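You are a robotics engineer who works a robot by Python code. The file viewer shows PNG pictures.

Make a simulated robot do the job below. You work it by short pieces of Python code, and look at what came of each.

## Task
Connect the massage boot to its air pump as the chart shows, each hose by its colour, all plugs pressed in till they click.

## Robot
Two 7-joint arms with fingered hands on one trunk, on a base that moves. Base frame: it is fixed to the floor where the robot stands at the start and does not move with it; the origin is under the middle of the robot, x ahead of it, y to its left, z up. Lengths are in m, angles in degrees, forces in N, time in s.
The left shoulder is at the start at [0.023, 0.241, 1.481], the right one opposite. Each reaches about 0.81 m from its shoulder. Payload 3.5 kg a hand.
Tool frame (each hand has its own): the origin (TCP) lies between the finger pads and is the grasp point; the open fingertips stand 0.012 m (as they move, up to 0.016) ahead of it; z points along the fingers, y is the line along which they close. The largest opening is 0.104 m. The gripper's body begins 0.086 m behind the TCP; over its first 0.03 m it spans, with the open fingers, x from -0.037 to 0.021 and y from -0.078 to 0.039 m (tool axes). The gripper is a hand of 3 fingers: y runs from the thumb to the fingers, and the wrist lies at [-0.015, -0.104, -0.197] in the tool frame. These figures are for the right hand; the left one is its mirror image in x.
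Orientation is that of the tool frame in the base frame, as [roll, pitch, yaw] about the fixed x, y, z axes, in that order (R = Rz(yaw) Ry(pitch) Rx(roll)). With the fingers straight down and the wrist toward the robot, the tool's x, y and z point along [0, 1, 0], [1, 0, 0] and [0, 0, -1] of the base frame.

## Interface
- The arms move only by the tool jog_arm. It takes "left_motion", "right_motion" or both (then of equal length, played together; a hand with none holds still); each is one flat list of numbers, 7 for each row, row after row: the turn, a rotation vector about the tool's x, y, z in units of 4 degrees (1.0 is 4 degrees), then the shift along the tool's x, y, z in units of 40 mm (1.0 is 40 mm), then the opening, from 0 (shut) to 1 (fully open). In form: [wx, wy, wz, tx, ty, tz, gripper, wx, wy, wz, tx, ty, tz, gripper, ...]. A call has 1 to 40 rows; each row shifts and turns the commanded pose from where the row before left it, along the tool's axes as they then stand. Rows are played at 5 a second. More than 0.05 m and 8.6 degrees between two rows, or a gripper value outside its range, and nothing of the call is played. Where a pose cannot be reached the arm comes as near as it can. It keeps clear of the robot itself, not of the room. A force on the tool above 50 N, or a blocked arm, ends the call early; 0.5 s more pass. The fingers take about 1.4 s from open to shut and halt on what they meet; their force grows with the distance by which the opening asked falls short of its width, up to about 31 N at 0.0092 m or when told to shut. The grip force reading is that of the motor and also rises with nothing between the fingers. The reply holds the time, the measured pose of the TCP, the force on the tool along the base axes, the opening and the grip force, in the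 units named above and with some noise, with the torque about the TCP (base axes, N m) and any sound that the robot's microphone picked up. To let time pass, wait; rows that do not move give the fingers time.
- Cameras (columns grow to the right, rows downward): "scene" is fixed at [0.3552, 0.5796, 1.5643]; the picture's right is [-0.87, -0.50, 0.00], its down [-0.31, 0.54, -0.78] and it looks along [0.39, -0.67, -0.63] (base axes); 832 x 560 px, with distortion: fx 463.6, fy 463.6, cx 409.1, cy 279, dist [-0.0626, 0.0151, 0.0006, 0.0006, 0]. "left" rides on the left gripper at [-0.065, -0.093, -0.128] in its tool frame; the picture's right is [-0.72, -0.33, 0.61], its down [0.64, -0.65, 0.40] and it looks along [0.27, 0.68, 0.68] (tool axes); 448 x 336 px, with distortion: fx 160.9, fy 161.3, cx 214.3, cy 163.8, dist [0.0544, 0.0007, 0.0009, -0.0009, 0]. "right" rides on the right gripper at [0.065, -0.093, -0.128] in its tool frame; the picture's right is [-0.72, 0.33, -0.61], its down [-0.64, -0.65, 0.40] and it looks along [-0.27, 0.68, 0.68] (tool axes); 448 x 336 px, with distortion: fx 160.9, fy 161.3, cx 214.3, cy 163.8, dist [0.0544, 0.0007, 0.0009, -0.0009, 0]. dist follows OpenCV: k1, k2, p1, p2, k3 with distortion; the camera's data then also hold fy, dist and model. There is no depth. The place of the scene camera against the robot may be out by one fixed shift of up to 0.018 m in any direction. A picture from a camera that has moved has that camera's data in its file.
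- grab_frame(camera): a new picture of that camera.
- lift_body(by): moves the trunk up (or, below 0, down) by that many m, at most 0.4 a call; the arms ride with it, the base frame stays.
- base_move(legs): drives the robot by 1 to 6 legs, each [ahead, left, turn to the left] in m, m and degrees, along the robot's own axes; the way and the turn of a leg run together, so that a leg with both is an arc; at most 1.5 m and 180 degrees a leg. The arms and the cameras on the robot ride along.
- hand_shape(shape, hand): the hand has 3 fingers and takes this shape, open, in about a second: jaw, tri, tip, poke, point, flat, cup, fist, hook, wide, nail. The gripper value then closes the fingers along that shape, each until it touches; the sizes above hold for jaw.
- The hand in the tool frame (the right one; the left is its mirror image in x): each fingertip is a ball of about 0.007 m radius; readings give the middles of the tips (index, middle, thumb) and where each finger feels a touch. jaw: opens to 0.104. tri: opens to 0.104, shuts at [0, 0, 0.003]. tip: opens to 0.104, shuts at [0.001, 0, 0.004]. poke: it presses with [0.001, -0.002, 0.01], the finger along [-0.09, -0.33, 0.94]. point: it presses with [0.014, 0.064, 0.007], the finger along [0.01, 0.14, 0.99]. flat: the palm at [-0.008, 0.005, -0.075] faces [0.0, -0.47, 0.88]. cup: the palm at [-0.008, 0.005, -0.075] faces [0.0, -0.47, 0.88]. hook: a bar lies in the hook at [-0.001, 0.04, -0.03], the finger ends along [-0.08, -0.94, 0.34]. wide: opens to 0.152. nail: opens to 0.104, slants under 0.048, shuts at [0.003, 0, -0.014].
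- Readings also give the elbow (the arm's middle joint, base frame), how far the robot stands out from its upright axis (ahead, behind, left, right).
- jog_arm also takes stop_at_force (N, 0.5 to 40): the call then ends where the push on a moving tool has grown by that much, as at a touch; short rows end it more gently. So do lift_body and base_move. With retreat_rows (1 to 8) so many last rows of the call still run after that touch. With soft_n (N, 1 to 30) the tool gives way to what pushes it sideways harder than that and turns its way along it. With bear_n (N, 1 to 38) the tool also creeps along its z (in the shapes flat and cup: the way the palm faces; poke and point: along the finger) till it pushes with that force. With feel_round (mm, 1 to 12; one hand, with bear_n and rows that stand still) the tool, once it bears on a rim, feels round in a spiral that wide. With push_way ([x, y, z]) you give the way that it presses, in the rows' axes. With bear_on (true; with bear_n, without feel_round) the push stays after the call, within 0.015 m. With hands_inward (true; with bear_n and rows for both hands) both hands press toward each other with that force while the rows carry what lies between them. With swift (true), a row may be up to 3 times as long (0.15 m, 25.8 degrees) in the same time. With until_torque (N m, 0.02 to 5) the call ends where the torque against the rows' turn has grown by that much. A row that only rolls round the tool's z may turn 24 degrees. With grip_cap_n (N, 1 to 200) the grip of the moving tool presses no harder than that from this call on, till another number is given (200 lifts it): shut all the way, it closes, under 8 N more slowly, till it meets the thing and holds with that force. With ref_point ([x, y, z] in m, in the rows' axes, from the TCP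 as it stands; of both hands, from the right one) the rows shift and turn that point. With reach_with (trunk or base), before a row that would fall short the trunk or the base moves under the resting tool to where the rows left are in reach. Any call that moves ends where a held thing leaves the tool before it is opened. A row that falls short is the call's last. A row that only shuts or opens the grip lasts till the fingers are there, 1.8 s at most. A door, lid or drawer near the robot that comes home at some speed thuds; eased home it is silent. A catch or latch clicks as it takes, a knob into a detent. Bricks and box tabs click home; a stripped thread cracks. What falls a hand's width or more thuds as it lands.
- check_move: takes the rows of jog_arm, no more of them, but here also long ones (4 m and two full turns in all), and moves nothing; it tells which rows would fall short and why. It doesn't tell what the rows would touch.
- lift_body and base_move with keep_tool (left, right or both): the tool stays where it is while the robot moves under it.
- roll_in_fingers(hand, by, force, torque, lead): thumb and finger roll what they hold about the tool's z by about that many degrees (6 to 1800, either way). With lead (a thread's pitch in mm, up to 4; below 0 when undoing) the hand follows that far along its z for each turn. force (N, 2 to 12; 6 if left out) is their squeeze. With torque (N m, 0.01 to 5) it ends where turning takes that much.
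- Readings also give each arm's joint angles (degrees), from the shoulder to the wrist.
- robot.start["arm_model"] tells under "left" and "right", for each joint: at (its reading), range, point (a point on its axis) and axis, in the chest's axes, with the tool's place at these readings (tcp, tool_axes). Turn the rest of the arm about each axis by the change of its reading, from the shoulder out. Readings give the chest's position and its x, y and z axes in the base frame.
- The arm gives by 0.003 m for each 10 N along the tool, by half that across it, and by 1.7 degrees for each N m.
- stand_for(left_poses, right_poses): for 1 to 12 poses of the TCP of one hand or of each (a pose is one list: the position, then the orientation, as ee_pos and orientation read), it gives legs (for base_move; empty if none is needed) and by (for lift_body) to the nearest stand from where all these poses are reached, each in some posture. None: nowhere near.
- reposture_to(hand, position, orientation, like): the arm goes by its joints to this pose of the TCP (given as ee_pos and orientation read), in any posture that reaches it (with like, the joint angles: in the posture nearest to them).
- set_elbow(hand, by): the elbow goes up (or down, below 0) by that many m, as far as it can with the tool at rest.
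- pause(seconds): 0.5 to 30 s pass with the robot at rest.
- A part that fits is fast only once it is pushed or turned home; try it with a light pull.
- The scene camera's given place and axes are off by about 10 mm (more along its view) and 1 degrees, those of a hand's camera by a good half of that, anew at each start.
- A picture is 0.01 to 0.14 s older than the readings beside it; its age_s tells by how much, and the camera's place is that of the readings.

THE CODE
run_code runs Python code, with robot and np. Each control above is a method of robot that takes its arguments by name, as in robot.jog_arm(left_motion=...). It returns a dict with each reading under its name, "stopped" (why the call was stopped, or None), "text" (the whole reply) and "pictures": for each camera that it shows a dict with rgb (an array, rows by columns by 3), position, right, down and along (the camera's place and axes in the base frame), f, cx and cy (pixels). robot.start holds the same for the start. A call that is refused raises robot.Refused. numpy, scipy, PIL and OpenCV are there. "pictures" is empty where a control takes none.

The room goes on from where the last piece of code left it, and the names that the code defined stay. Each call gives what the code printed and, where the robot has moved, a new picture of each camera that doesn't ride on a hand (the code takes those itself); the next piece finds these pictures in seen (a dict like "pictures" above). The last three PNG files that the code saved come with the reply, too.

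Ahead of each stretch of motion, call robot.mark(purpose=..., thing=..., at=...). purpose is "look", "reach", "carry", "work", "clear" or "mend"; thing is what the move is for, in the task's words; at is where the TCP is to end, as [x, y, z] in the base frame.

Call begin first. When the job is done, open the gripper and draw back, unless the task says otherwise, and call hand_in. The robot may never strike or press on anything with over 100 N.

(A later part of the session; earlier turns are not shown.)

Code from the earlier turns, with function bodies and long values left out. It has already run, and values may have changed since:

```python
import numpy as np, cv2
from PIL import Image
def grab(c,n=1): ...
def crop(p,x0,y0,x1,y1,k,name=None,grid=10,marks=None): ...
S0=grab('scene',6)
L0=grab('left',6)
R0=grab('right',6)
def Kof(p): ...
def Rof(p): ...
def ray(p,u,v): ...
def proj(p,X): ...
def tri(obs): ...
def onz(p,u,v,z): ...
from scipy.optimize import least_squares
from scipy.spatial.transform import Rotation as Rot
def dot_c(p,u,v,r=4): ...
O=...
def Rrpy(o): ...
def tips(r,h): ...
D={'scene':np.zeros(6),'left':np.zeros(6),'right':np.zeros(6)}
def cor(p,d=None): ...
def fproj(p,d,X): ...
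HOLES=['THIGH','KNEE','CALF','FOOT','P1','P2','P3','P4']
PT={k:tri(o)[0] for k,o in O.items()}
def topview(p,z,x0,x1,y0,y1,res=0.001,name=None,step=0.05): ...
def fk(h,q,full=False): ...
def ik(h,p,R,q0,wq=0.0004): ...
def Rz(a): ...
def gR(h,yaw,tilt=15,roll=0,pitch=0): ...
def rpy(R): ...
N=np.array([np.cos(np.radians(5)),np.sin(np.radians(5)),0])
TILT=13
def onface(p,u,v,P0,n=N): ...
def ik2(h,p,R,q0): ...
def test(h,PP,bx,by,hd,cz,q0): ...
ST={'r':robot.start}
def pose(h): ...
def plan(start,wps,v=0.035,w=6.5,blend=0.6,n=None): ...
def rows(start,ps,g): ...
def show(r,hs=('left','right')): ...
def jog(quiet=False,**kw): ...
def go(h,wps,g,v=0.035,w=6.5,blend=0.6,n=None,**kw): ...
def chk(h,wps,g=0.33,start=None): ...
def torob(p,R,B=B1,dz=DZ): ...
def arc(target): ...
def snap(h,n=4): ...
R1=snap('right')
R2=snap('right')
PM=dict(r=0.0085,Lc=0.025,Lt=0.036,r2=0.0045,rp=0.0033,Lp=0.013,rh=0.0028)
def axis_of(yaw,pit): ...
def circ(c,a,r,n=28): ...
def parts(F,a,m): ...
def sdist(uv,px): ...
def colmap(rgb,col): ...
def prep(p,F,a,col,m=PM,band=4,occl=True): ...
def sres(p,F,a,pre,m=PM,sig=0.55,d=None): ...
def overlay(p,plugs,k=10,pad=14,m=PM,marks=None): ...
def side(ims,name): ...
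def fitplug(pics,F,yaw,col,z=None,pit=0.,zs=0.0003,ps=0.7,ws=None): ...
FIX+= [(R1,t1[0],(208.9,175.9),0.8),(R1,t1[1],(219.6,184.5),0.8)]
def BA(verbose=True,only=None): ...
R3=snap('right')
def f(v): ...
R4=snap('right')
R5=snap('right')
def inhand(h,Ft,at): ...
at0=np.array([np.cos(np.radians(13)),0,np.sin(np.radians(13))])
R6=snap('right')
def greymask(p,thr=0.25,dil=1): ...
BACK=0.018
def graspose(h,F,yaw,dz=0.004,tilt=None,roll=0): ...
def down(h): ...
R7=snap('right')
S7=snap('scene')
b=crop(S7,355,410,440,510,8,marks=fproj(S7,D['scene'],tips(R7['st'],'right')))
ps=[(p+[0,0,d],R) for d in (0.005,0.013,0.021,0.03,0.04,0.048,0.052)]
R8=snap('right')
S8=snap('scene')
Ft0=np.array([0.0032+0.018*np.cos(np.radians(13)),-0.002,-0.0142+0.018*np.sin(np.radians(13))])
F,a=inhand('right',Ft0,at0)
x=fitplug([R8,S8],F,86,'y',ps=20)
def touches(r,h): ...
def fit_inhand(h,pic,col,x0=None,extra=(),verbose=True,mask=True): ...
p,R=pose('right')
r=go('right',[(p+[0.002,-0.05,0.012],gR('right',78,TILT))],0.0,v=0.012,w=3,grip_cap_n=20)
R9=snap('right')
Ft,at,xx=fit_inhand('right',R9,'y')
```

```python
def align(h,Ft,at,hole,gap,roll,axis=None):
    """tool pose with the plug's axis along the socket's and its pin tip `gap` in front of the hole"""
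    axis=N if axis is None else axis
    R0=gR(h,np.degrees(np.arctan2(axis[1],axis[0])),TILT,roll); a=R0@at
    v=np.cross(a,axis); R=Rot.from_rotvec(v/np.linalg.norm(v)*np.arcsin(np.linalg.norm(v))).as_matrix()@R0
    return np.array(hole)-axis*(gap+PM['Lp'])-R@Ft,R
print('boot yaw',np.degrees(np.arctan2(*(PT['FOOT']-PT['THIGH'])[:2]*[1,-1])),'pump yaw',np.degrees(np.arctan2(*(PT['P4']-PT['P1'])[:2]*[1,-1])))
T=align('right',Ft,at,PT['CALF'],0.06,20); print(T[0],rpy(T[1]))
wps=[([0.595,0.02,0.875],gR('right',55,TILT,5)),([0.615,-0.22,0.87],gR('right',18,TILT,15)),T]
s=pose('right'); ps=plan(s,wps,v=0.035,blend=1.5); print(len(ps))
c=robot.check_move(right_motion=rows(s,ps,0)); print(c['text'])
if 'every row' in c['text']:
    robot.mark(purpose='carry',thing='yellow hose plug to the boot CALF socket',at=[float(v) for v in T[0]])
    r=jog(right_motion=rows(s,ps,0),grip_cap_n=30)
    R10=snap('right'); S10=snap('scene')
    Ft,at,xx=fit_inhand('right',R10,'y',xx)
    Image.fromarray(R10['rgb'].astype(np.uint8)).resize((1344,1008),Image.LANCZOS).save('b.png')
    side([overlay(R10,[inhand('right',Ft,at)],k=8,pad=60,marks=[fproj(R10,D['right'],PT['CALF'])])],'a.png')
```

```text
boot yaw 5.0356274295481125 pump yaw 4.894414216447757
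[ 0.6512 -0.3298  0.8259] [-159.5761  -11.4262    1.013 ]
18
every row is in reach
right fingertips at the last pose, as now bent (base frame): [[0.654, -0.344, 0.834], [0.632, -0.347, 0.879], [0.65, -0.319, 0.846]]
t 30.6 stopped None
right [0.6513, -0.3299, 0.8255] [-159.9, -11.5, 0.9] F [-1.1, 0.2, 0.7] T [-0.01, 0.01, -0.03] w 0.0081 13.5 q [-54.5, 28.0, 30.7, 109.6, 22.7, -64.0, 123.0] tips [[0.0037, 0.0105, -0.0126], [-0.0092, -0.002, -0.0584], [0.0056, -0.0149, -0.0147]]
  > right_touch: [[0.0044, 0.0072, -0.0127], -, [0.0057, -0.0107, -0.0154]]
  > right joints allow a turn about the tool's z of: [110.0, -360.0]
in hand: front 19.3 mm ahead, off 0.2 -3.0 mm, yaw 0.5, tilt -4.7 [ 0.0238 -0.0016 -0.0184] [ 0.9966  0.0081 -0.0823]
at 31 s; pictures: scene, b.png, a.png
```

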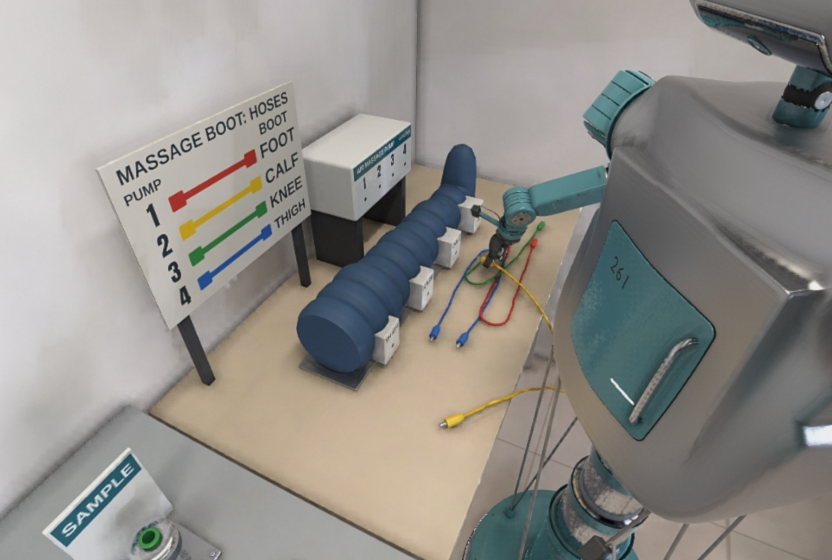

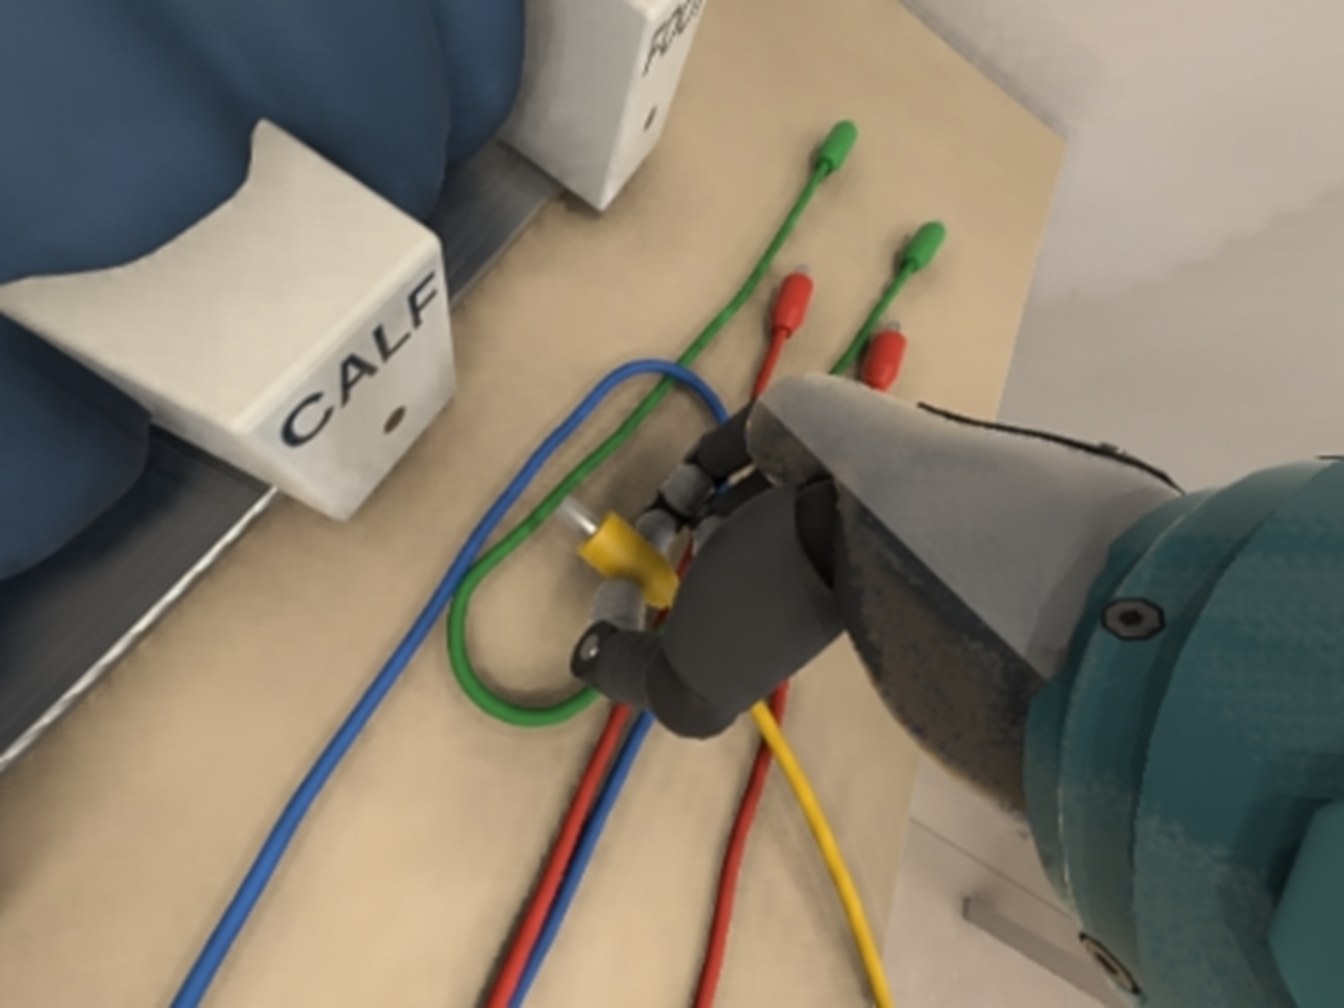

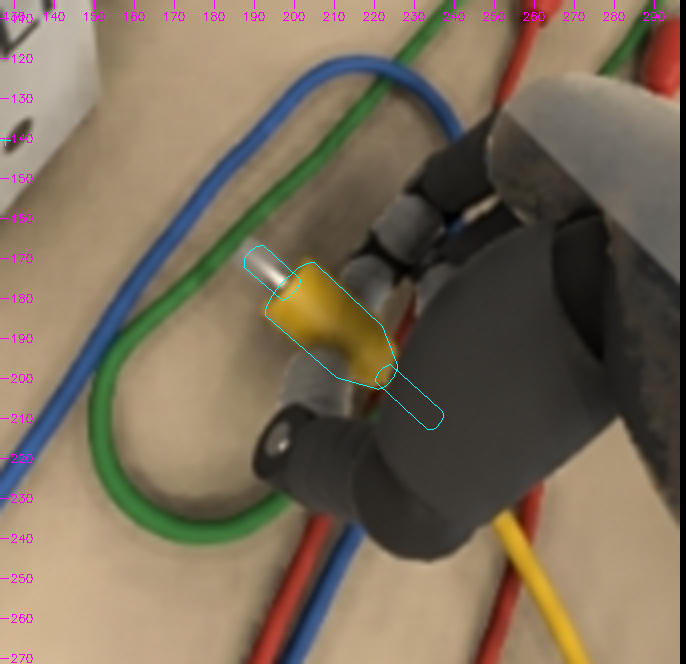

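```python
S10=snap('scene',12)
F,a=inhand('right',Ft,at)
p,R=pose('right')
alt=(p+R@np.array([0.0228,0.001,-0.0105]),R@np.array([np.cos(.2)*np.cos(.17),np.sin(.17),np.sin(.2)]))
side([crop(S10,465,240,515,285,16),overlay(S10,[(F,a)],k=16),],'a.png')
side([crop(R10,170,150,240,220,11),crop(R10,110,115,160,165,14,marks=[fproj(R10,D['right'],PT['CALF'])])],'b.png')
print(dot_c(R10,131.5,139.7,7),fproj(R10,D['right'],PT['CALF']),fproj(R10,D['right'],PT['FOOT']),dot_c(R10,216.7,39,4))
```

```text
(131.62103548723212, 140.080688803214) [127.9644 140.6993] [215.1287  39.3295] (216.75612470086318, 39.492278996986535)
at 31 s; pictures: a.png, b.png
```

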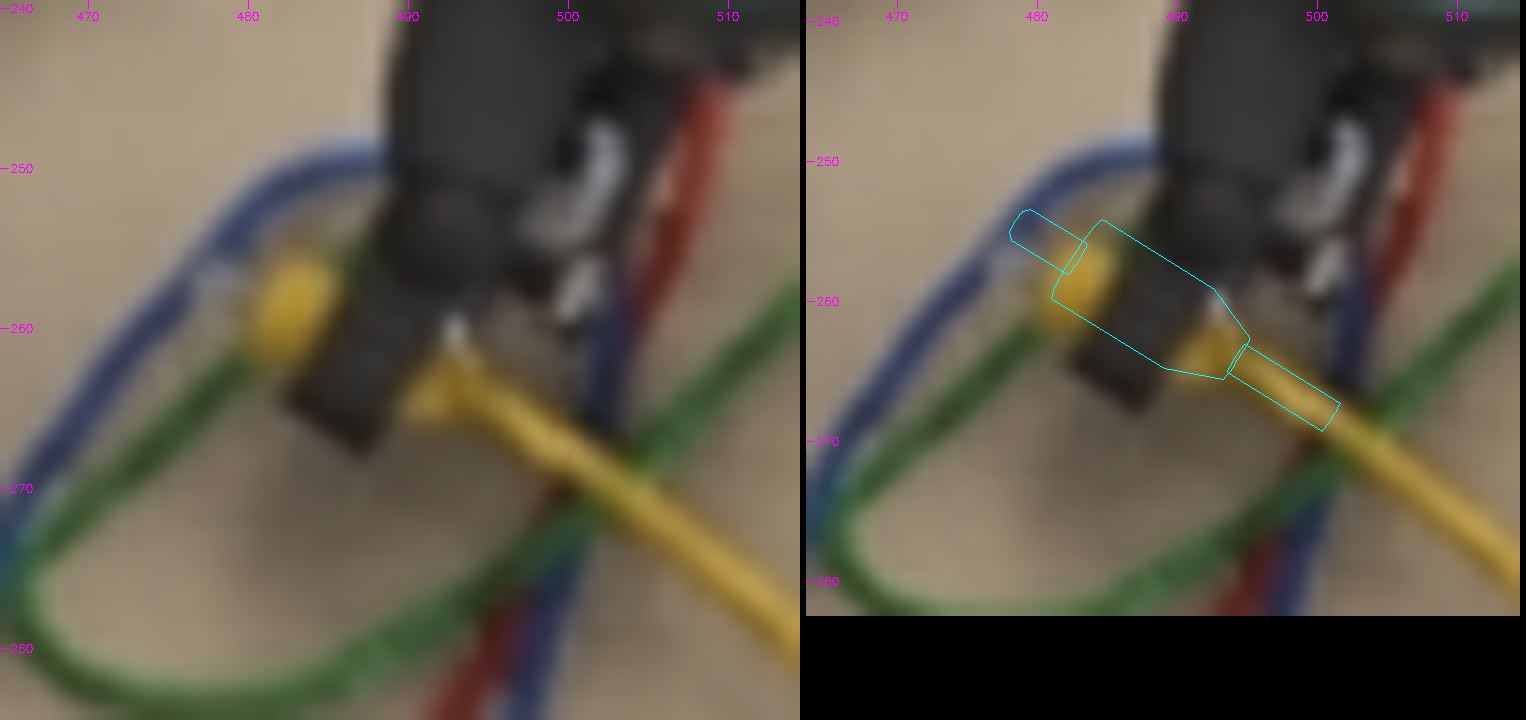

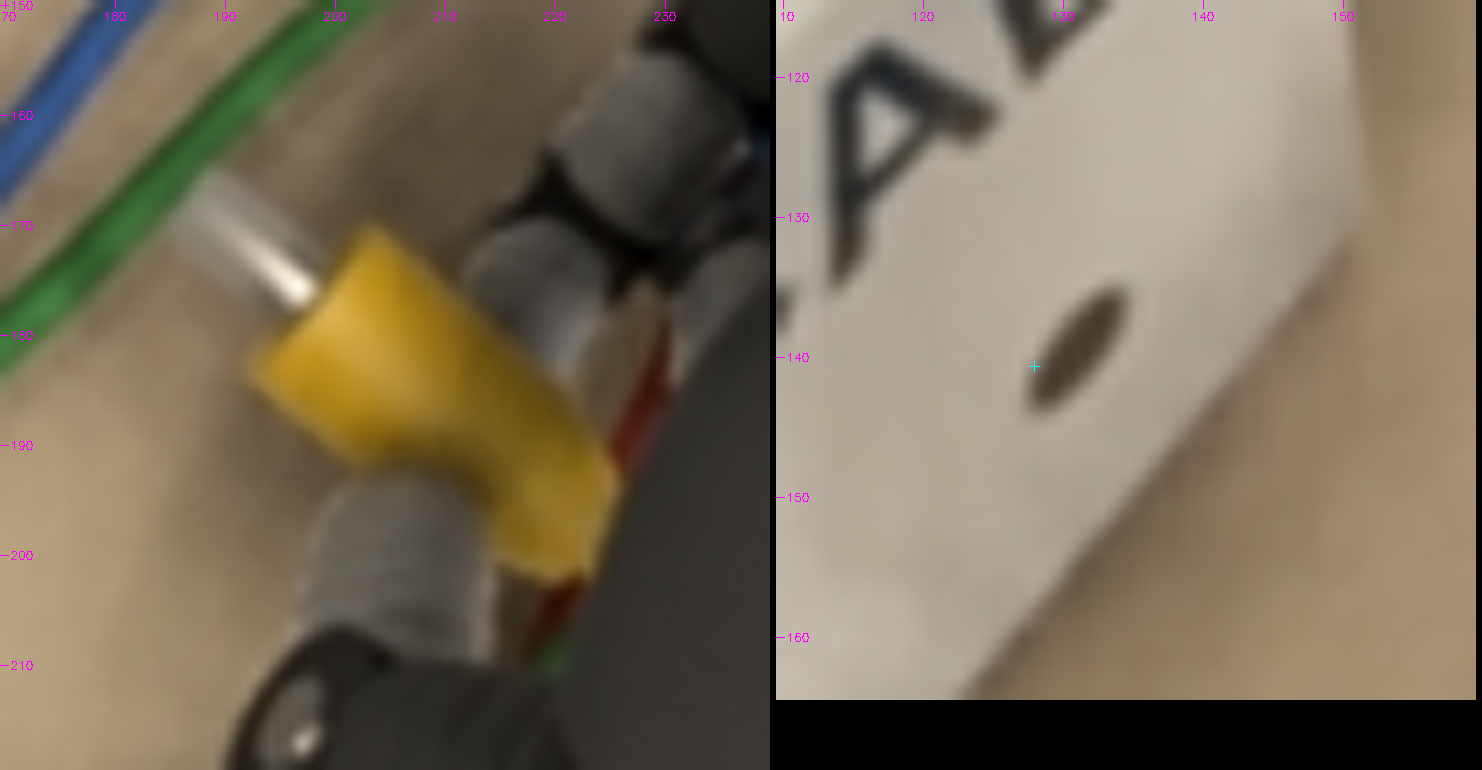

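```python
O['CALF'].append((R10,(131.0,139.6))); O['FOOT'].append((R10,dot_c(R10,216.7,39,4)))
def dot_c2(p,u,v,r=8):
    g=p['rgb'].mean(2); x0,y0=int(round(u)),int(round(v)); w=g[y0-r:y0+r+1,x0-r:x0+r+1]
    bg=np.percentile(w,65); d=np.clip((bg-w)/(bg-w[r-2:r+3,r-2:r+3].min()),0,1)
    n,lab=cv2.connectedComponents((d>0.25).astype(np.uint8)); k=lab[r,r]; d=d*(lab==k)
    yy,xx=np.mgrid[y0-r:y0+r+1,x0-r:x0+r+1]; return ((d*xx).sum()/d.sum(),(d*yy).sum()/d.sum())
print(dot_c2(R10,131,139.6),dot_c2(R10,216.7,39,5))
O['CALF'][-1]=(R10,dot_c2(R10,131,139.6)); O['FOOT'][-1]=(R10,dot_c2(R10,216.7,39,5))
t7=tips(R6['st'],'right'); FIX+=[(R6,t7[0],(218.8,174.8),0.8)]
BA()
Sc=cor(S10);Rc=cor(R10)
tip=tri([(Sc,(476.8,256.2)),(Rc,(186.8,167))]);fr=tri([(Sc,(481.5,258.8)),(Rc,(197.7,176.5))]);tail=tri([(Sc,(493.3,264)),(Rc,(223.5,199))])
p,R=pose('right')
for q in (tip,fr,tail): print(q,R.T@(q[0]-p))
d=tip[0]-tail[0]; print(np.linalg.norm(d),d/np.linalg.norm(d),R.T@d/np.linalg.norm(d))
side([crop(S10,465,240,515,285,16,marks=fproj(S10,D['scene'],tips(ST['r'],'right'))),crop(R10,170,150,240,220,11,marks=fproj(R10,D['right'],tips(ST['r'],'right')))],'a.png')
```

```text
(131.0456071737362, 139.51868997056818) (216.34720027341766, 39.05625866464436)
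cost 32.1 116
scene [4.6527 5.9883 7.6157] [-0.5856 -0.3459 -0.6453] [2.3542 2.4452 1.6223]
left [-5.1465  2.8033  9.2831] [-0.2683  0.3116  0.5159] [1.2311 1.2709 2.1348]
right [ 6.0026 -1.3205 -5.8744] [-0.7462 -0.0031  0.8819] [0.5536 0.5591 0.8002]
THIGH [0.7112 0.0313 0.8407] [0.7 0.7 0.8] [(-0.0, -0.0), (0.2, 0.1), (0.1, 0.1)]
KNEE [ 0.7269 -0.1477  0.8406] [0.6 0.6 0.8] [(-0.0, -0.3), (0.2, 0.0), (0.1, 0.1)]
CALF [ 0.7426 -0.3268  0.8407] [0.6 0.6 0.8] [(0.0, -0.1), (0.1, 0.1), (0.2, 0.1), (-0.4, 0.2)]
FOOT [ 0.7584 -0.5058  0.8407] [0.7 0.7 0.8] [(-0.0, 0.1), (0.2, 0.2), (-0.1, 0.1)]
P1 [ 0.9266 -0.1953  1.0089] [0.9 1.  1.1] [(0.1, 0.0), (0.0, 0.0), (0.2, 0.0), (-0.6, 0.1)]
P2 [ 0.9326 -0.2648  1.0088] [0.9 0.9 1.1] [(-0.0, 0.0), (0.2, -0.1)]
P3 [ 0.9385 -0.3343  1.0089] [0.9 0.9 1.1] [(-0.0, 0.0), (0.2, -0.0)]
P4 [ 0.9445 -0.4038  1.0089] [1.1 1.  1.1] [(0.0, 0.0), (0.2, -0.0)]
b1tip [ 0.663  -0.0493  0.8088] [1.2 1.1 0.8] [(-0.2, 0.3), (-0.3, 0.3), (0.6, 0.3), (0.2, 0.4)]
b2tip [ 0.6052 -0.0612  0.8088] [1.1 1.1 0.8] [(-0.4, 0.7), (-0.4, 0.1), (0.6, 0.4), (0.4, 0.6)]
b1tail [ 0.6703 -0.0955  0.8086] [1.2 1.2 0.8] [(-0.0, -0.0), (0.2, 0.1), (0.1, 0.0), (0.2, 0.1)]
b2tail [ 0.6038 -0.1084  0.8088] [1.1 1.1 0.8] [(-0.4, 0.2), (0.2, -0.3), (-0.2, 0.4), (0.3, 0.2)]
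kneeTL [ 0.7264 -0.1159  0.8901] [1.4 1.2 1.5] [(0.1, -0.1), (1.7, -0.0), (0.3, -1.5)]
kneeBL [ 0.7262 -0.116   0.8132] [1.4 1.2 1.6] [(-0.2, 0.1), (-0.3, 0.1), (0.1, 0.7)]
kneeTR [ 0.7319 -0.179   0.8905] [1.9 1.5 1.5] [(-0.3, -0.9), (0.1, 0.3), (-1.1, 1.0)]
calfBL [ 0.7412 -0.2951  0.8129] [2.  1.6 1.6] [(0.2, 0.2), (-0.1, -0.2), (0.3, -0.3)]
pumpBL [ 0.9252 -0.1512  0.9734] [2.3 1.6 1.7] [(-0.1, -0.0), (-0.4, -0.3), (-0.4, 0.5)]
y1F [0.5892 0.2515 0.8086] [0.7 0.6 0.9] [(0.3, 0.1), (0.1, 0.1), (-0.1, -0.4)]
y2F [0.5302 0.2579 0.8088] [0.6 0.5 0.8] [(-0.1, 0.1), (-0.0, 0.3), (-0.1, -0.5), (0.1, 0.2)]
[(-1.5, 0.2), (0.3, 0.2), (0.2, -0.3), (-0.1, -0.9), (-1.1, 0.1), (-0.7, 0.2), (-0.1, -3.2), (0.8, -1.5), (0.5, -1.5), (-1.0, -1.7), (0.2, -0.3), (0.1, -0.4), (-0.3, 0.3)]
(array([ 0.6867, -0.3363,  0.8432]), [array([0.1, 0. ]), array([-0.2, -0. ])]) [ 0.0381  0.003  -0.0121]
(array([ 0.6727, -0.3356,  0.8408]), [array([ 0.2, -0. ]), array([-0.5, -0.1])]) [ 0.0239  0.002  -0.0122]
(array([ 0.6383, -0.3325,  0.84  ]), [array([ 0.3, -0.1]), array([-0.8,  0. ])]) [-0.0099 -0.0035 -0.0166]
0.04860958496026813 [ 0.9948 -0.0788  0.0644] [0.9863 0.135  0.0943]
at 31 s; pictures: a.png
```

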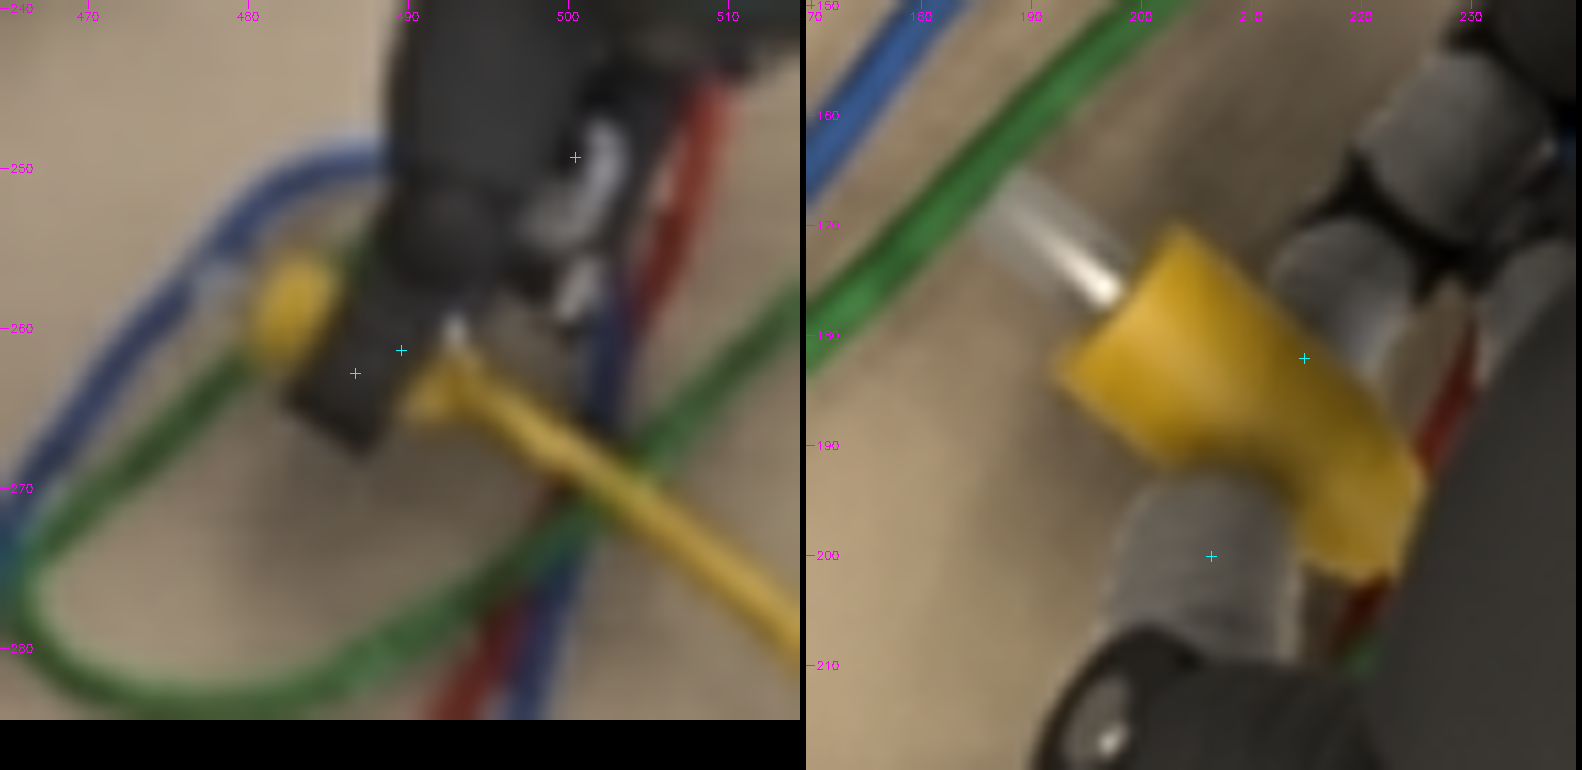

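```python
PM['Lp']=0.014
def unit(v): v=np.array(v,float); return v/np.linalg.norm(v)
at=unit([0.987,0.14,0.08]); Ft=np.array([0.0381,0.003,-0.0121])-PM['Lp']*at
T=align('right',Ft,at,PT['CALF'],0.018,20); print(T[0],rpy(T[1]))
robot.mark(purpose='carry',thing='yellow hose plug to the boot CALF socket',at=[float(v) for v in T[0]])
r=go('right',[T],0.0,v=0.012,w=3)
R11=snap('right'); S11=snap('scene',12)
def view(h,Hp,Sp,Ft,at,hole,name='a.png',kh=9,ks=16):
    F,a=inhand(h,Ft,at); tipw=F+a*PM['Lp']; ims=[]
    for p,k,w in ((Hp,kh,42),(Sp,ks,24)):
        if p is None: continue
        mk=fproj(p,D[p['cam']],np.array([tipw,F,F-a*PM['Lt'],hole])); c=(0.6*mk[0]+0.4*mk[1]).astype(int)
        print(p['cam'],'tip,front,tail,hole',np.round(mk,1).tolist())
        x0,y0=max(c[0]-w,0),max(c[1]-w,0)
        im=crop(p,x0,y0,x0+2*w,y0+2*w,k,grid=10 if w>30 else 5)
        for m in mk: cv2.circle(im,(int((m[0]-x0+.5)*k),int((m[1]-y0+.5)*k)),2,(0,255,255),-1)
        ims.append(im)
    side(ims,name)
    e=tipw-hole; side_=np.cross([0,0,1],N); print('tip - hole: along %.1f left %.1f up %.1f mm; axis yaw %.1f pitch %.1f'%(e@N*1e3,e@side_*1e3,e[2]*1e3,np.degrees(np.arctan2(a[1],a[0])),np.degrees(np.arcsin(a[2]))))
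view('right',R11,S11,Ft,at,PT['CALF'])
```

```text
[ 0.6875 -0.3283  0.8257] [-159.4548   -7.1633   10.9126]
t 32.5 stopped None
right [0.6885, -0.3284, 0.8271] [-159.1, -7.4, 10.9] F [-0.5, 0.2, -0.4] T [0.0, 0.02, -0.02] w 0.0084 13.6 q [-52.5, 38.4, 29.3, 102.8, 32.3, -62.6, 113.6] tips [[0.0037, 0.0105, -0.0126], [-0.0092, -0.002, -0.0584], [0.0039, -0.015, -0.0141]]
  > right_touch: [[0.0045, 0.0075, -0.0139], -, [0.0039, -0.0108, -0.0149]]
  > right joints allow a turn about the tool's z of: [130.0, -160.0]
right tip,front,tail,hole [[186.3, 164.5], [196.9, 174.2], [221.6, 196.8], [172.7, 153.0]]
scene tip,front,tail,hole [[461.8, 253.4], [466.9, 254.8], [479.4, 258.4], [455.6, 252.2]]
tip - hole: along -17.1 left -0.2 up 1.5 mm; axis yaw 5.0 pitch 0.2
at 33 s; pictures: scene, a.png
```

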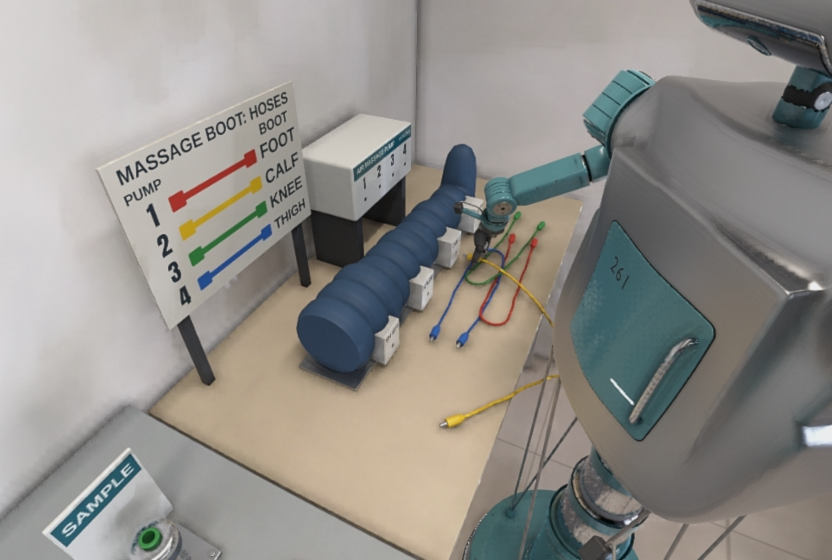

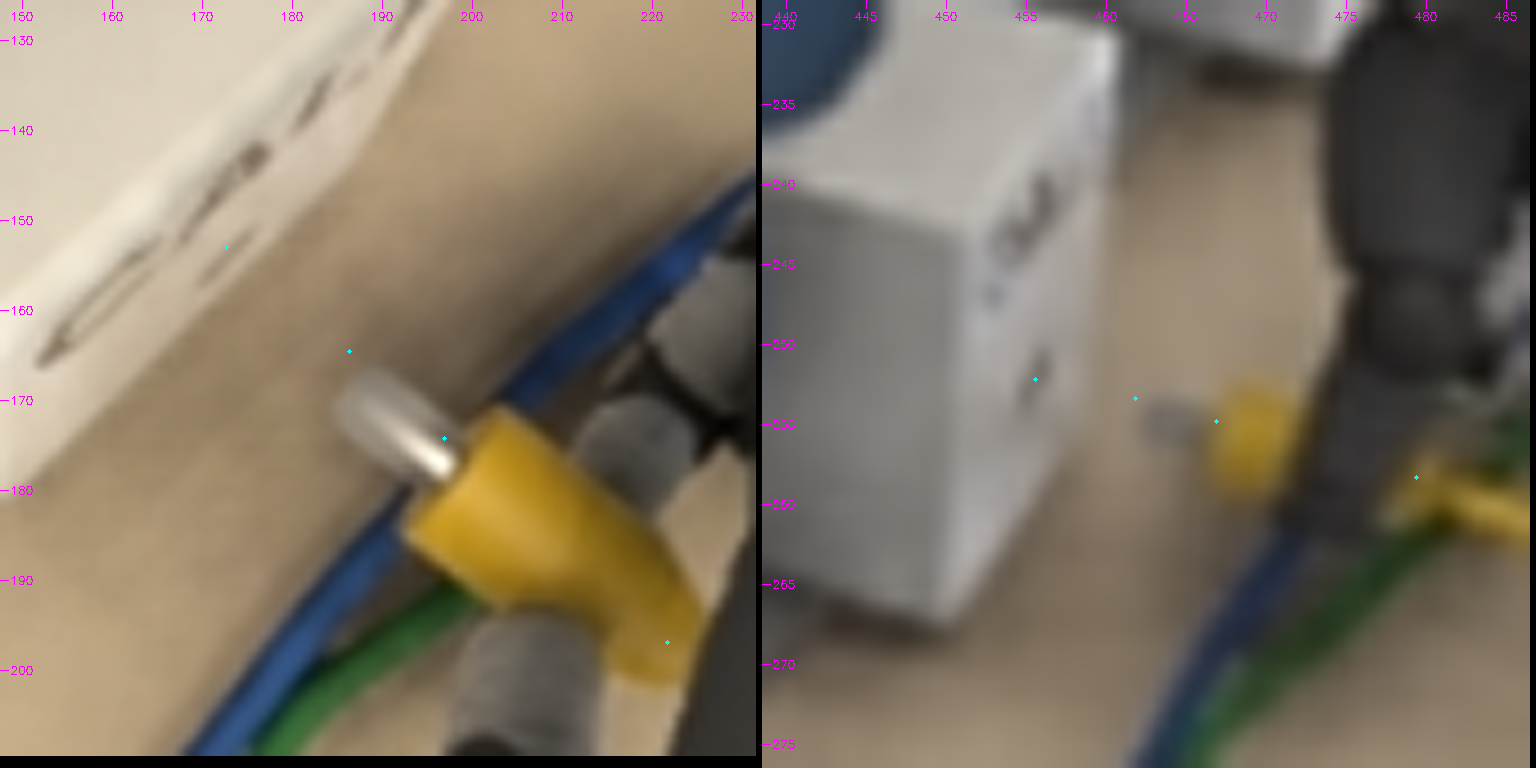

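```python
for i in range(5):
    q=robot.grab_frame(camera='right')['pictures']['right']; print(q['position'],q['right'],q['along'],q['age_s'])
print(R11['position'],R11['right'],R11['along'])
for nm,q,s_ in [('R0',R0,robot.start),('R1',R1,R1['st']),('R2',R2,R2['st']),('R3',R3,R3['st']),('R4',R4,R4['st']),('R5',R5,R5['st']),('R6',R6,R6['st']),('R7',R7,R7['st']),('R8',R8,R8['st']),('R9',R9,R9['st']),('R10',R10,R10['st']),('R11',R11,R11['st'])]:
    p,R=np.array(s_['right_ee_pos']),Rrpy(s_['right_orientation'])
    print(nm,R.T@(q['position']-p),Rot.from_matrix(R.T@Rof(q)).as_euler('xyz',degrees=True))
p,R=np.array(robot.start['left_ee_pos']),Rrpy(robot.start['left_orientation']); print(R.T@(L0['position']-p),Rot.from_matrix(R.T@Rof(L0)).as_euler('xyz',degrees=True))
```

```text
[ 0.724  -0.2801  0.9871] [-0.6577 -0.6615  0.3603] [-0.0766 -0.417  -0.9056] 0.031
[ 0.724  -0.2801  0.9871] [-0.6577 -0.6615  0.3603] [-0.0766 -0.417  -0.9056] 0.031
[ 0.724  -0.2801  0.9871] [-0.6577 -0.6615  0.3603] [-0.0766 -0.417  -0.9056] 0.031
[ 0.724  -0.2801  0.9871] [-0.6577 -0.6615  0.3603] [-0.0766 -0.417  -0.9056] 0.031
[ 0.724  -0.2801  0.9871] [-0.6577 -0.6615  0.3603] [-0.0766 -0.417  -0.9056] 0.031
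[ 0.724  -0.2801  0.9871] [-0.6577 -0.6615  0.3603] [-0.0766 -0.417  -0.9056]
R0 [ 0.0642 -0.0925 -0.1283] [ 30.7462  37.742  155.5405]
R1 [ 0.0657 -0.092  -0.1281] [ 30.6344  37.8802 155.603 ]
R2 [ 0.0631 -0.0943 -0.1296] [ 30.9195  37.8417 155.8265]
R3 [ 0.0645 -0.0926 -0.1295] [ 30.7575  37.7273 155.7222]
R4 [ 0.0651 -0.0924 -0.1326] [ 31.2969  37.688  155.9502]
R5 [ 0.064  -0.0912 -0.1289] [ 30.8792  37.8704 155.7031]
R6 [ 0.0641 -0.0912 -0.1288] [ 30.8244  37.9222 155.6613]
R7 [ 0.0649 -0.0923 -0.1298] [ 30.7942  37.7829 155.6899]
R8 [ 0.0649 -0.0934 -0.1288] [ 30.7722  37.977  155.7192]
R9 [ 0.0649 -0.0931 -0.1295] [ 30.8825  37.7436 155.6154]
R10 [ 0.0656 -0.0921 -0.1296] [ 30.9167  37.8166 155.5698]
R11 [ 0.0642 -0.0926 -0.1284] [ 30.5899  37.8712 155.4665]
[-0.0654 -0.0925 -0.1287] [  30.9001  -37.6948 -155.5797]
at 33 s; pictures: none, as the robot has not moved
```

```python
MNT={'right':(np.array([0.0648,-0.0925,-0.1287]),Rrpy([30.8,37.82,155.65])),'left':(np.array([-0.0648,-0.0925,-0.1287]),Rrpy([30.8,-37.82,-155.65]))}
def picpose(q,h=None):
    t,M=MNT[h or q['cam']]; R=Rof(q)@M.T; return np.array(q['position'])-R@t,R
def pose(h):
    return picpose(robot.grab_frame(camera=h)['pictures'][h],h)
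def tips_pic(q):
    p,R=picpose(q); return p+np.array(q['st'][q['cam']+'_fingertips'])@R.T
# redo the fingertip ties of the camera fit with these poses
R0['st']=robot.start; L0['st']=robot.start
tl=tips_pic(L0); tr=tips_pic(R0); t1=tips_pic(R1); t7=tips_pic(R6)
FIX=[(S0,tl[2],(674.3,379),1.5),(S0,tl[1],(594.8,355.3),1.5),(S0,tr[2],(697.3,223.7),1.5),(S0,tr[0],(638.3,210.3),1.5),
 (L0,tl[0],(209,155.3),1.2),(L0,tl[1],(199.5,164.3),1.0),(L0,tl[2],(252,262),4),
 (R0,tr[0],(217,158.3),1.2),(R0,tr[1],(226.3,166),1.0),(R0,tr[2],(182,253),4),
 (R1,t1[0],(208.9,175.9),0.8),(R1,t1[1],(219.6,184.5),0.8),(R6,t7[0],(218.8,174.8),0.8)]
O['CALF'].append((R11,(172.9,153.8)))
BA(only=HOLES)
def tri_plug(h,Hp,Sp,hand,scene):
    p,R=picpose(Hp); out=[]
    for a,b in zip(hand,scene):
        X,e=tri([(cor(Sp),b),(cor(Hp),a)]); o,d=ray(cor(Hp),*a); X=o+d*((X-o)@d); out.append(R.T@(X-p)); print(X,out[-1],e)
    T=np.array(Hp['st'][h+'_fingertips']); c0=(T[0]+T[2])/2
    d1=unit(out[0]-out[-1]); d2=unit(out[0]-c0); print('pinch',c0,'axis from tail',d1,'from pinch',d2,'len',np.linalg.norm(out[0]-out[-1]))
    at=unit(d1+d2); return out[0]-PM['Lp']*at,at
Ft,at=tri_plug('right',R11,S11,[(186.8,167.7),(197.7,176.7),(223.3,199)],[(462.7,254.3),(467.3,255.7),(479.8,259.3)])
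view('right',R11,S11,Ft,at,PT['CALF'])
```

```text
cost 31.7 118
scene [4.2798 5.022  7.2393] [-0.6324 -0.3219 -0.6508] [2.4239 2.5799 1.6851]
left [-4.089   1.906   8.4722] [-0.358   0.2186  0.4962] [1.2636 1.285  2.2287]
right [ 6.0284 -1.5651 -5.9663] [-0.7641 -0.0021  0.8875] [0.5726 0.5591 0.8116]
THIGH [0.7111 0.0313 0.8408] [0.7 0.7 0.8] [(0.0, -0.1), (0.2, 0.1), (0.0, 0.1)]
KNEE [ 0.7267 -0.1477  0.8408] [0.5 0.6 0.8] [(-0.0, -0.3), (0.2, 0.1), (0.1, 0.1)]
CALF [ 0.7424 -0.3267  0.8408] [0.5 0.6 0.9] [(0.0, -0.1), (0.1, 0.1), (0.2, 0.1), (-0.3, 0.5), (-0.1, -0.4)]
FOOT [ 0.7582 -0.5057  0.8409] [0.7 0.7 0.8] [(-0.0, 0.1), (0.2, 0.2), (-0.0, 0.4)]
P1 [ 0.9266 -0.1953  1.0089] [0.9 1.  1.1] [(0.1, 0.0), (0.0, 0.0), (0.2, 0.0), (-0.6, 0.1)]
P2 [ 0.9325 -0.2648  1.0089] [0.9 0.9 1.1] [(-0.0, 0.0), (0.2, -0.1)]
P3 [ 0.9384 -0.3343  1.0089] [0.9 0.9 1.1] [(-0.0, 0.0), (0.2, -0.0)]
P4 [ 0.9443 -0.4037  1.0089] [1.  1.  1.1] [(0.0, 0.0), (0.1, -0.0)]
[ 0.7232 -0.3271  0.841 ] [ 0.0366  0.002  -0.0111] [array([-0.2,  0. ]), array([0.4, 0.2])]
[ 0.7094 -0.3291  0.8407] [ 0.0227  0.0008 -0.0123] [array([ 0.1, -0. ]), array([-0.3, -0.1])]
[ 0.6748 -0.333   0.8409] [-0.0117 -0.0034 -0.0155] [array([ 0.3, -0.1]), array([-0.8, -0.1])]
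pinch [ 0.0038 -0.0022 -0.0134] axis from tail [0.9897 0.1115 0.09  ] from pinch [0.9894 0.1283 0.0677] len 0.04874820148291635
right tip,front,tail,hole [[186.8, 167.7], [197.5, 177.1], [222.3, 199.0], [172.8, 153.4]]
scene tip,front,tail,hole [[462.3, 254.3], [467.5, 255.7], [480.1, 259.2], [455.6, 252.2]]
tip - hole: along -19.2 left 1.2 up 0.2 mm; axis yaw 6.2 pitch 0.6
at 33 s; pictures: a.png
```

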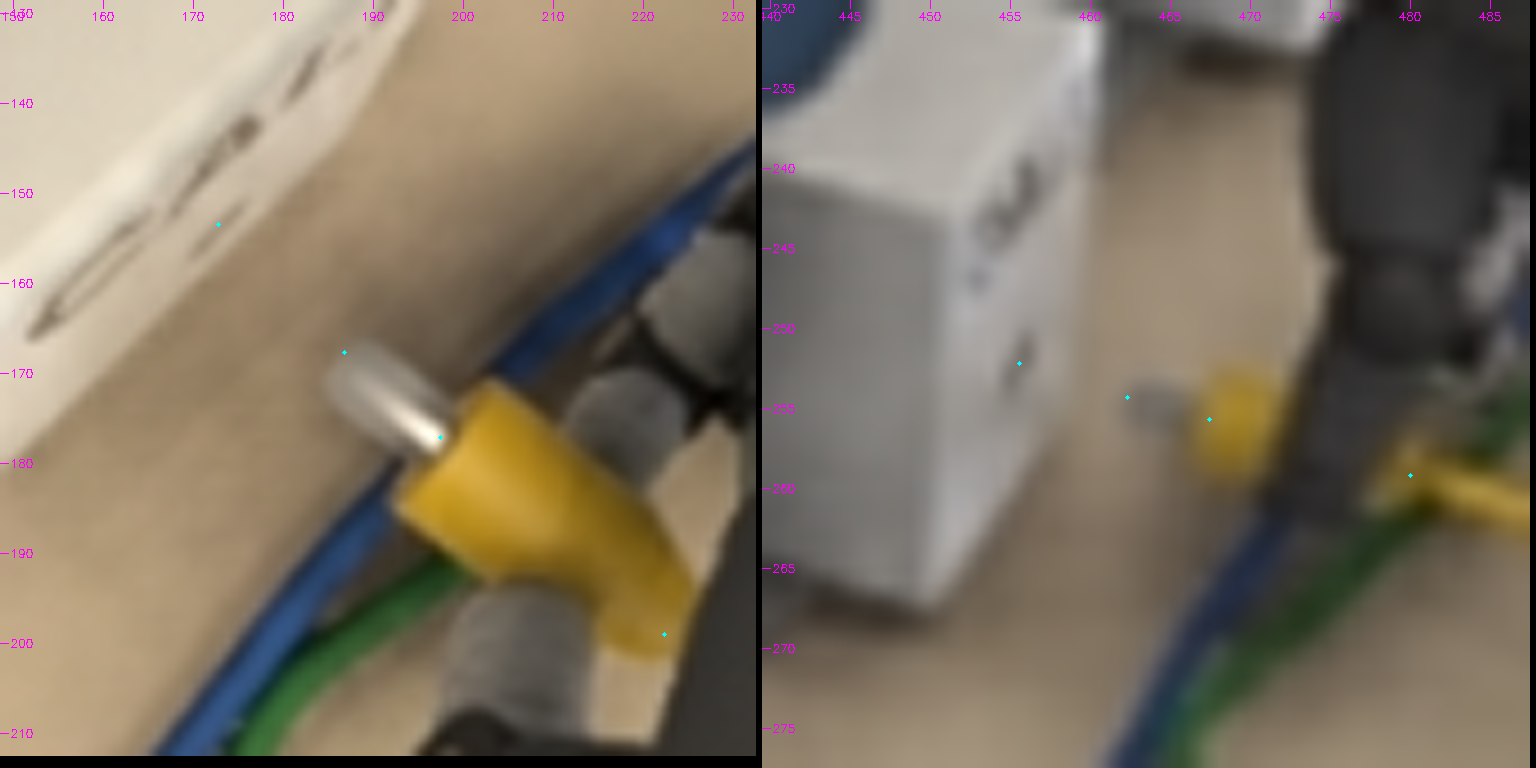

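```python
SIDE=np.cross([0,0,1.],N)
def depth(h,Ft,at,hole):
    F,a=inhand(h,Ft,at); e=F+a*PM['Lp']-hole; return np.array([e@N,e@SIDE,e[2]])*1e3
def insert(h,Ft,at,hole,upto=0.012,force=6,turn=0.7):
    s=pose(h); p,R=s; a=R@at; v=np.cross(a,N)
    R2=Rot.from_rotvec(v*turn).as_matrix()@R; tipt=Ft+at*PM['Lp']
    g0=-(p+R@tipt-hole)@N; ds=[]
    pa=hole-N*0.004-R2@tipt
    ps=plan(s,[(pa,R2)],v=0.005,w=2) if g0>0.006 else []
    d=-0.004
    while d<upto-1e-6:
        d=min(d+0.0016,upto); ps.append((hole+N*d-R2@tipt,R2))
    r=jog(**{h+'_motion':rows(s,ps,0.0)},stop_at_force=force); print('tip depth,left,up (mm)',depth(h,Ft,at,hole)); return r
robot.mark(purpose='work',thing='yellow hose plug into the boot CALF socket',at=[0.72,-0.326,0.826])
r=insert('right',Ft,at,PT['CALF'],upto=0.0145)
R12=snap('right'); S12=snap('scene',12)
view('right',R12,S12,Ft,at,PT['CALF'])
```

```text
t 35.9 stopped stopped in row 14 (right hand): the force on the tool changed by as much as was asked; the commanded pose now lies on the row's line, as far along as the tool got
right [0.7092, -0.3265, 0.826] [-159.2, -6.9, 10.5] F [-3.2, -0.2, -1.1] T [-0.05, -0.04, 0.02] w 0.0083 30.0 q [-48.5, 40.8, 28.3, 99.4, 33.7, -64.3, 112.9] tips [[0.0029, 0.01, -0.0135], [-0.0092, -0.002, -0.0584], [0.0022, -0.0148, -0.0154]]
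  > right_touch: [[0.0035, 0.0075, -0.0139], -, [0.0021, -0.0105, -0.0154]]
  > right joints allow a turn about the tool's z of: [110.0, -150.0]
  > stopped in row 14 (right hand): the force on the tool changed by as much as was asked; the commanded pose now lies on the row's line, as far along as the tool got
tip depth,left,up (mm) [ 1.396  -1.1914 -0.17  ]
right tip,front,tail,hole [[186.8, 167.7], [197.5, 177.1], [222.3, 199.0], [187.1, 169.5]]
scene tip,front,tail,hole [[455.3, 251.9], [460.3, 253.2], [472.7, 256.7], [455.6, 252.2]]
tip - hole: along 1.4 left -1.2 up -0.2 mm; axis yaw 5.7 pitch 0.2
at 36 s; pictures: scene, a.png
```

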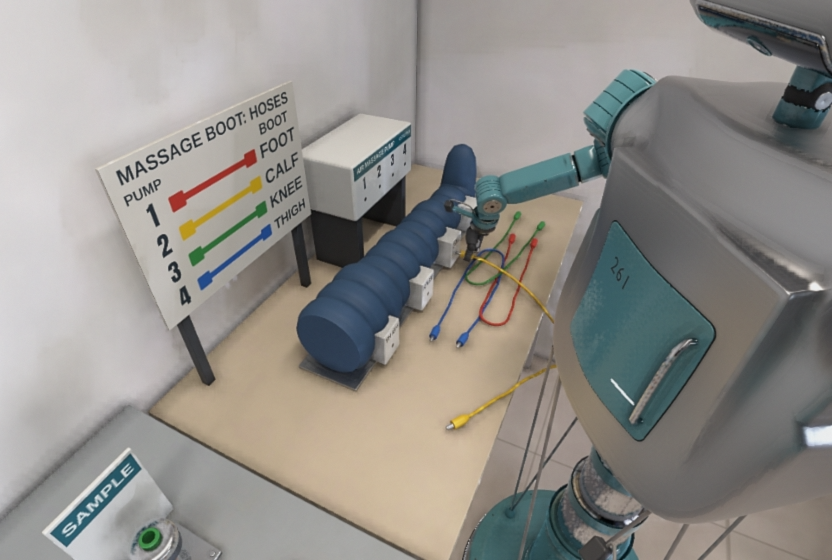

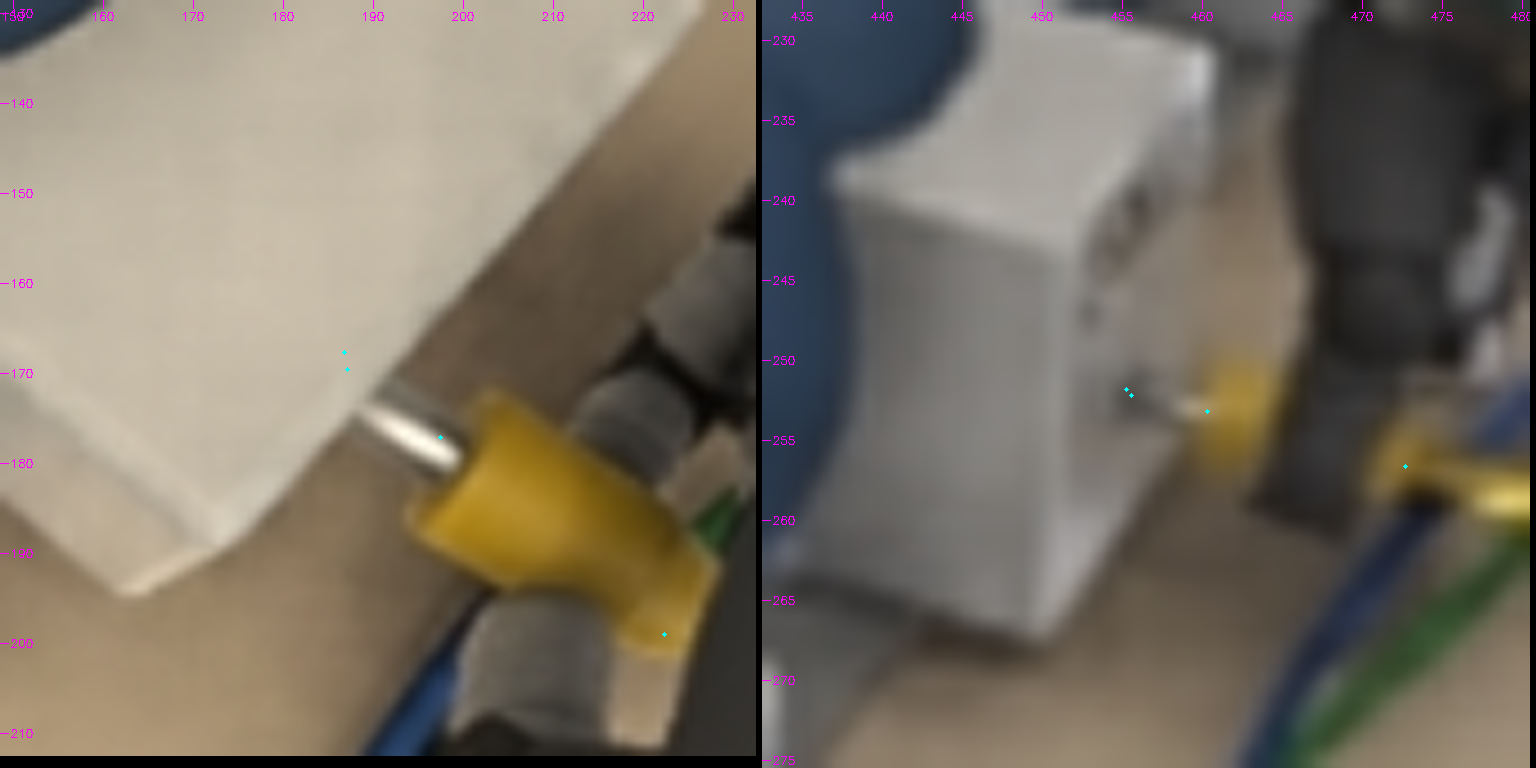

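```python
def fit2(h,Hp,col,Ft,at,Sp=None,zs=0.0008,verbose=True,tilt_s=4,mask=True):
    """plug in the tool frame from its outline in the hand camera, tied to the pinch"""
    p,R=picpose(Hp); T=np.array(Hp['st'][h+'_fingertips']); c0=(T[0]+T[2])/2+np.array([0,0.0005,-0.0007])
    if mask: greymask(Hp,0.24,1)
    sx=1 if h=='right' else -1
    def A(x): return unit([sx,np.tan(np.radians(x[3])),np.tan(np.radians(x[4]))])
    x=np.r_[Ft,np.degrees(np.arctan2(at[1],sx*at[0])),np.degrees(np.arctan2(at[2],sx*at[0]))]; t0=x[4]
    for it in range(3):
        pre=prep(Hp,p+R@x[:3],R@A(x),col)
        def f(x):
            a=A(x); e=c0-x[:3]; e=e-a*(e@a)
            return np.r_[sres(Hp,p+R@x[:3],R@a,pre,sig=[1.0,0.65,0.6][it]),e/zs,(x[4]-t0)/tilt_s]
        x=least_squares(f,x,x_scale=[.001,.001,.001,2,2]).x
    if verbose: print('F',x[:3],'yaw %.1f tilt %.1f'%(x[3],x[4]),'ahead of pinch %.1f'%((x[:3]-c0)@A(x)*1e3))
    return x[:3],A(x)
fit2('right',R11,'y',Ft,at)
Ft2,at2=fit2('right',R12,'y',Ft,at)
print(depth('right',Ft2,at2,PT['CALF']))
F,a=inhand('right',Ft2,at2)
side([overlay(R12,[(F,a)],k=14,pad=6,marks=[fproj(R12,D['right'],PT['CALF'])]),crop(R12,178,160,208,195,20,grid=5),crop(S12,448,243,470,263,28,grid=5,marks=[fproj(S12,D['scene'],PT['CALF'])])],'a.png')
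r=robot.pause(seconds=0.5) if False else None
```

```text
F [ 0.0223 -0.0012 -0.0129] yaw 1.0 tilt 4.0 ahead of pinch 18.5
F [ 0.0203 -0.0029 -0.0147] yaw -5.2 tilt 2.3 ahead of pinch 17.7
[-1.9857  3.2161  4.4915]
at 36 s; pictures: a.png
```

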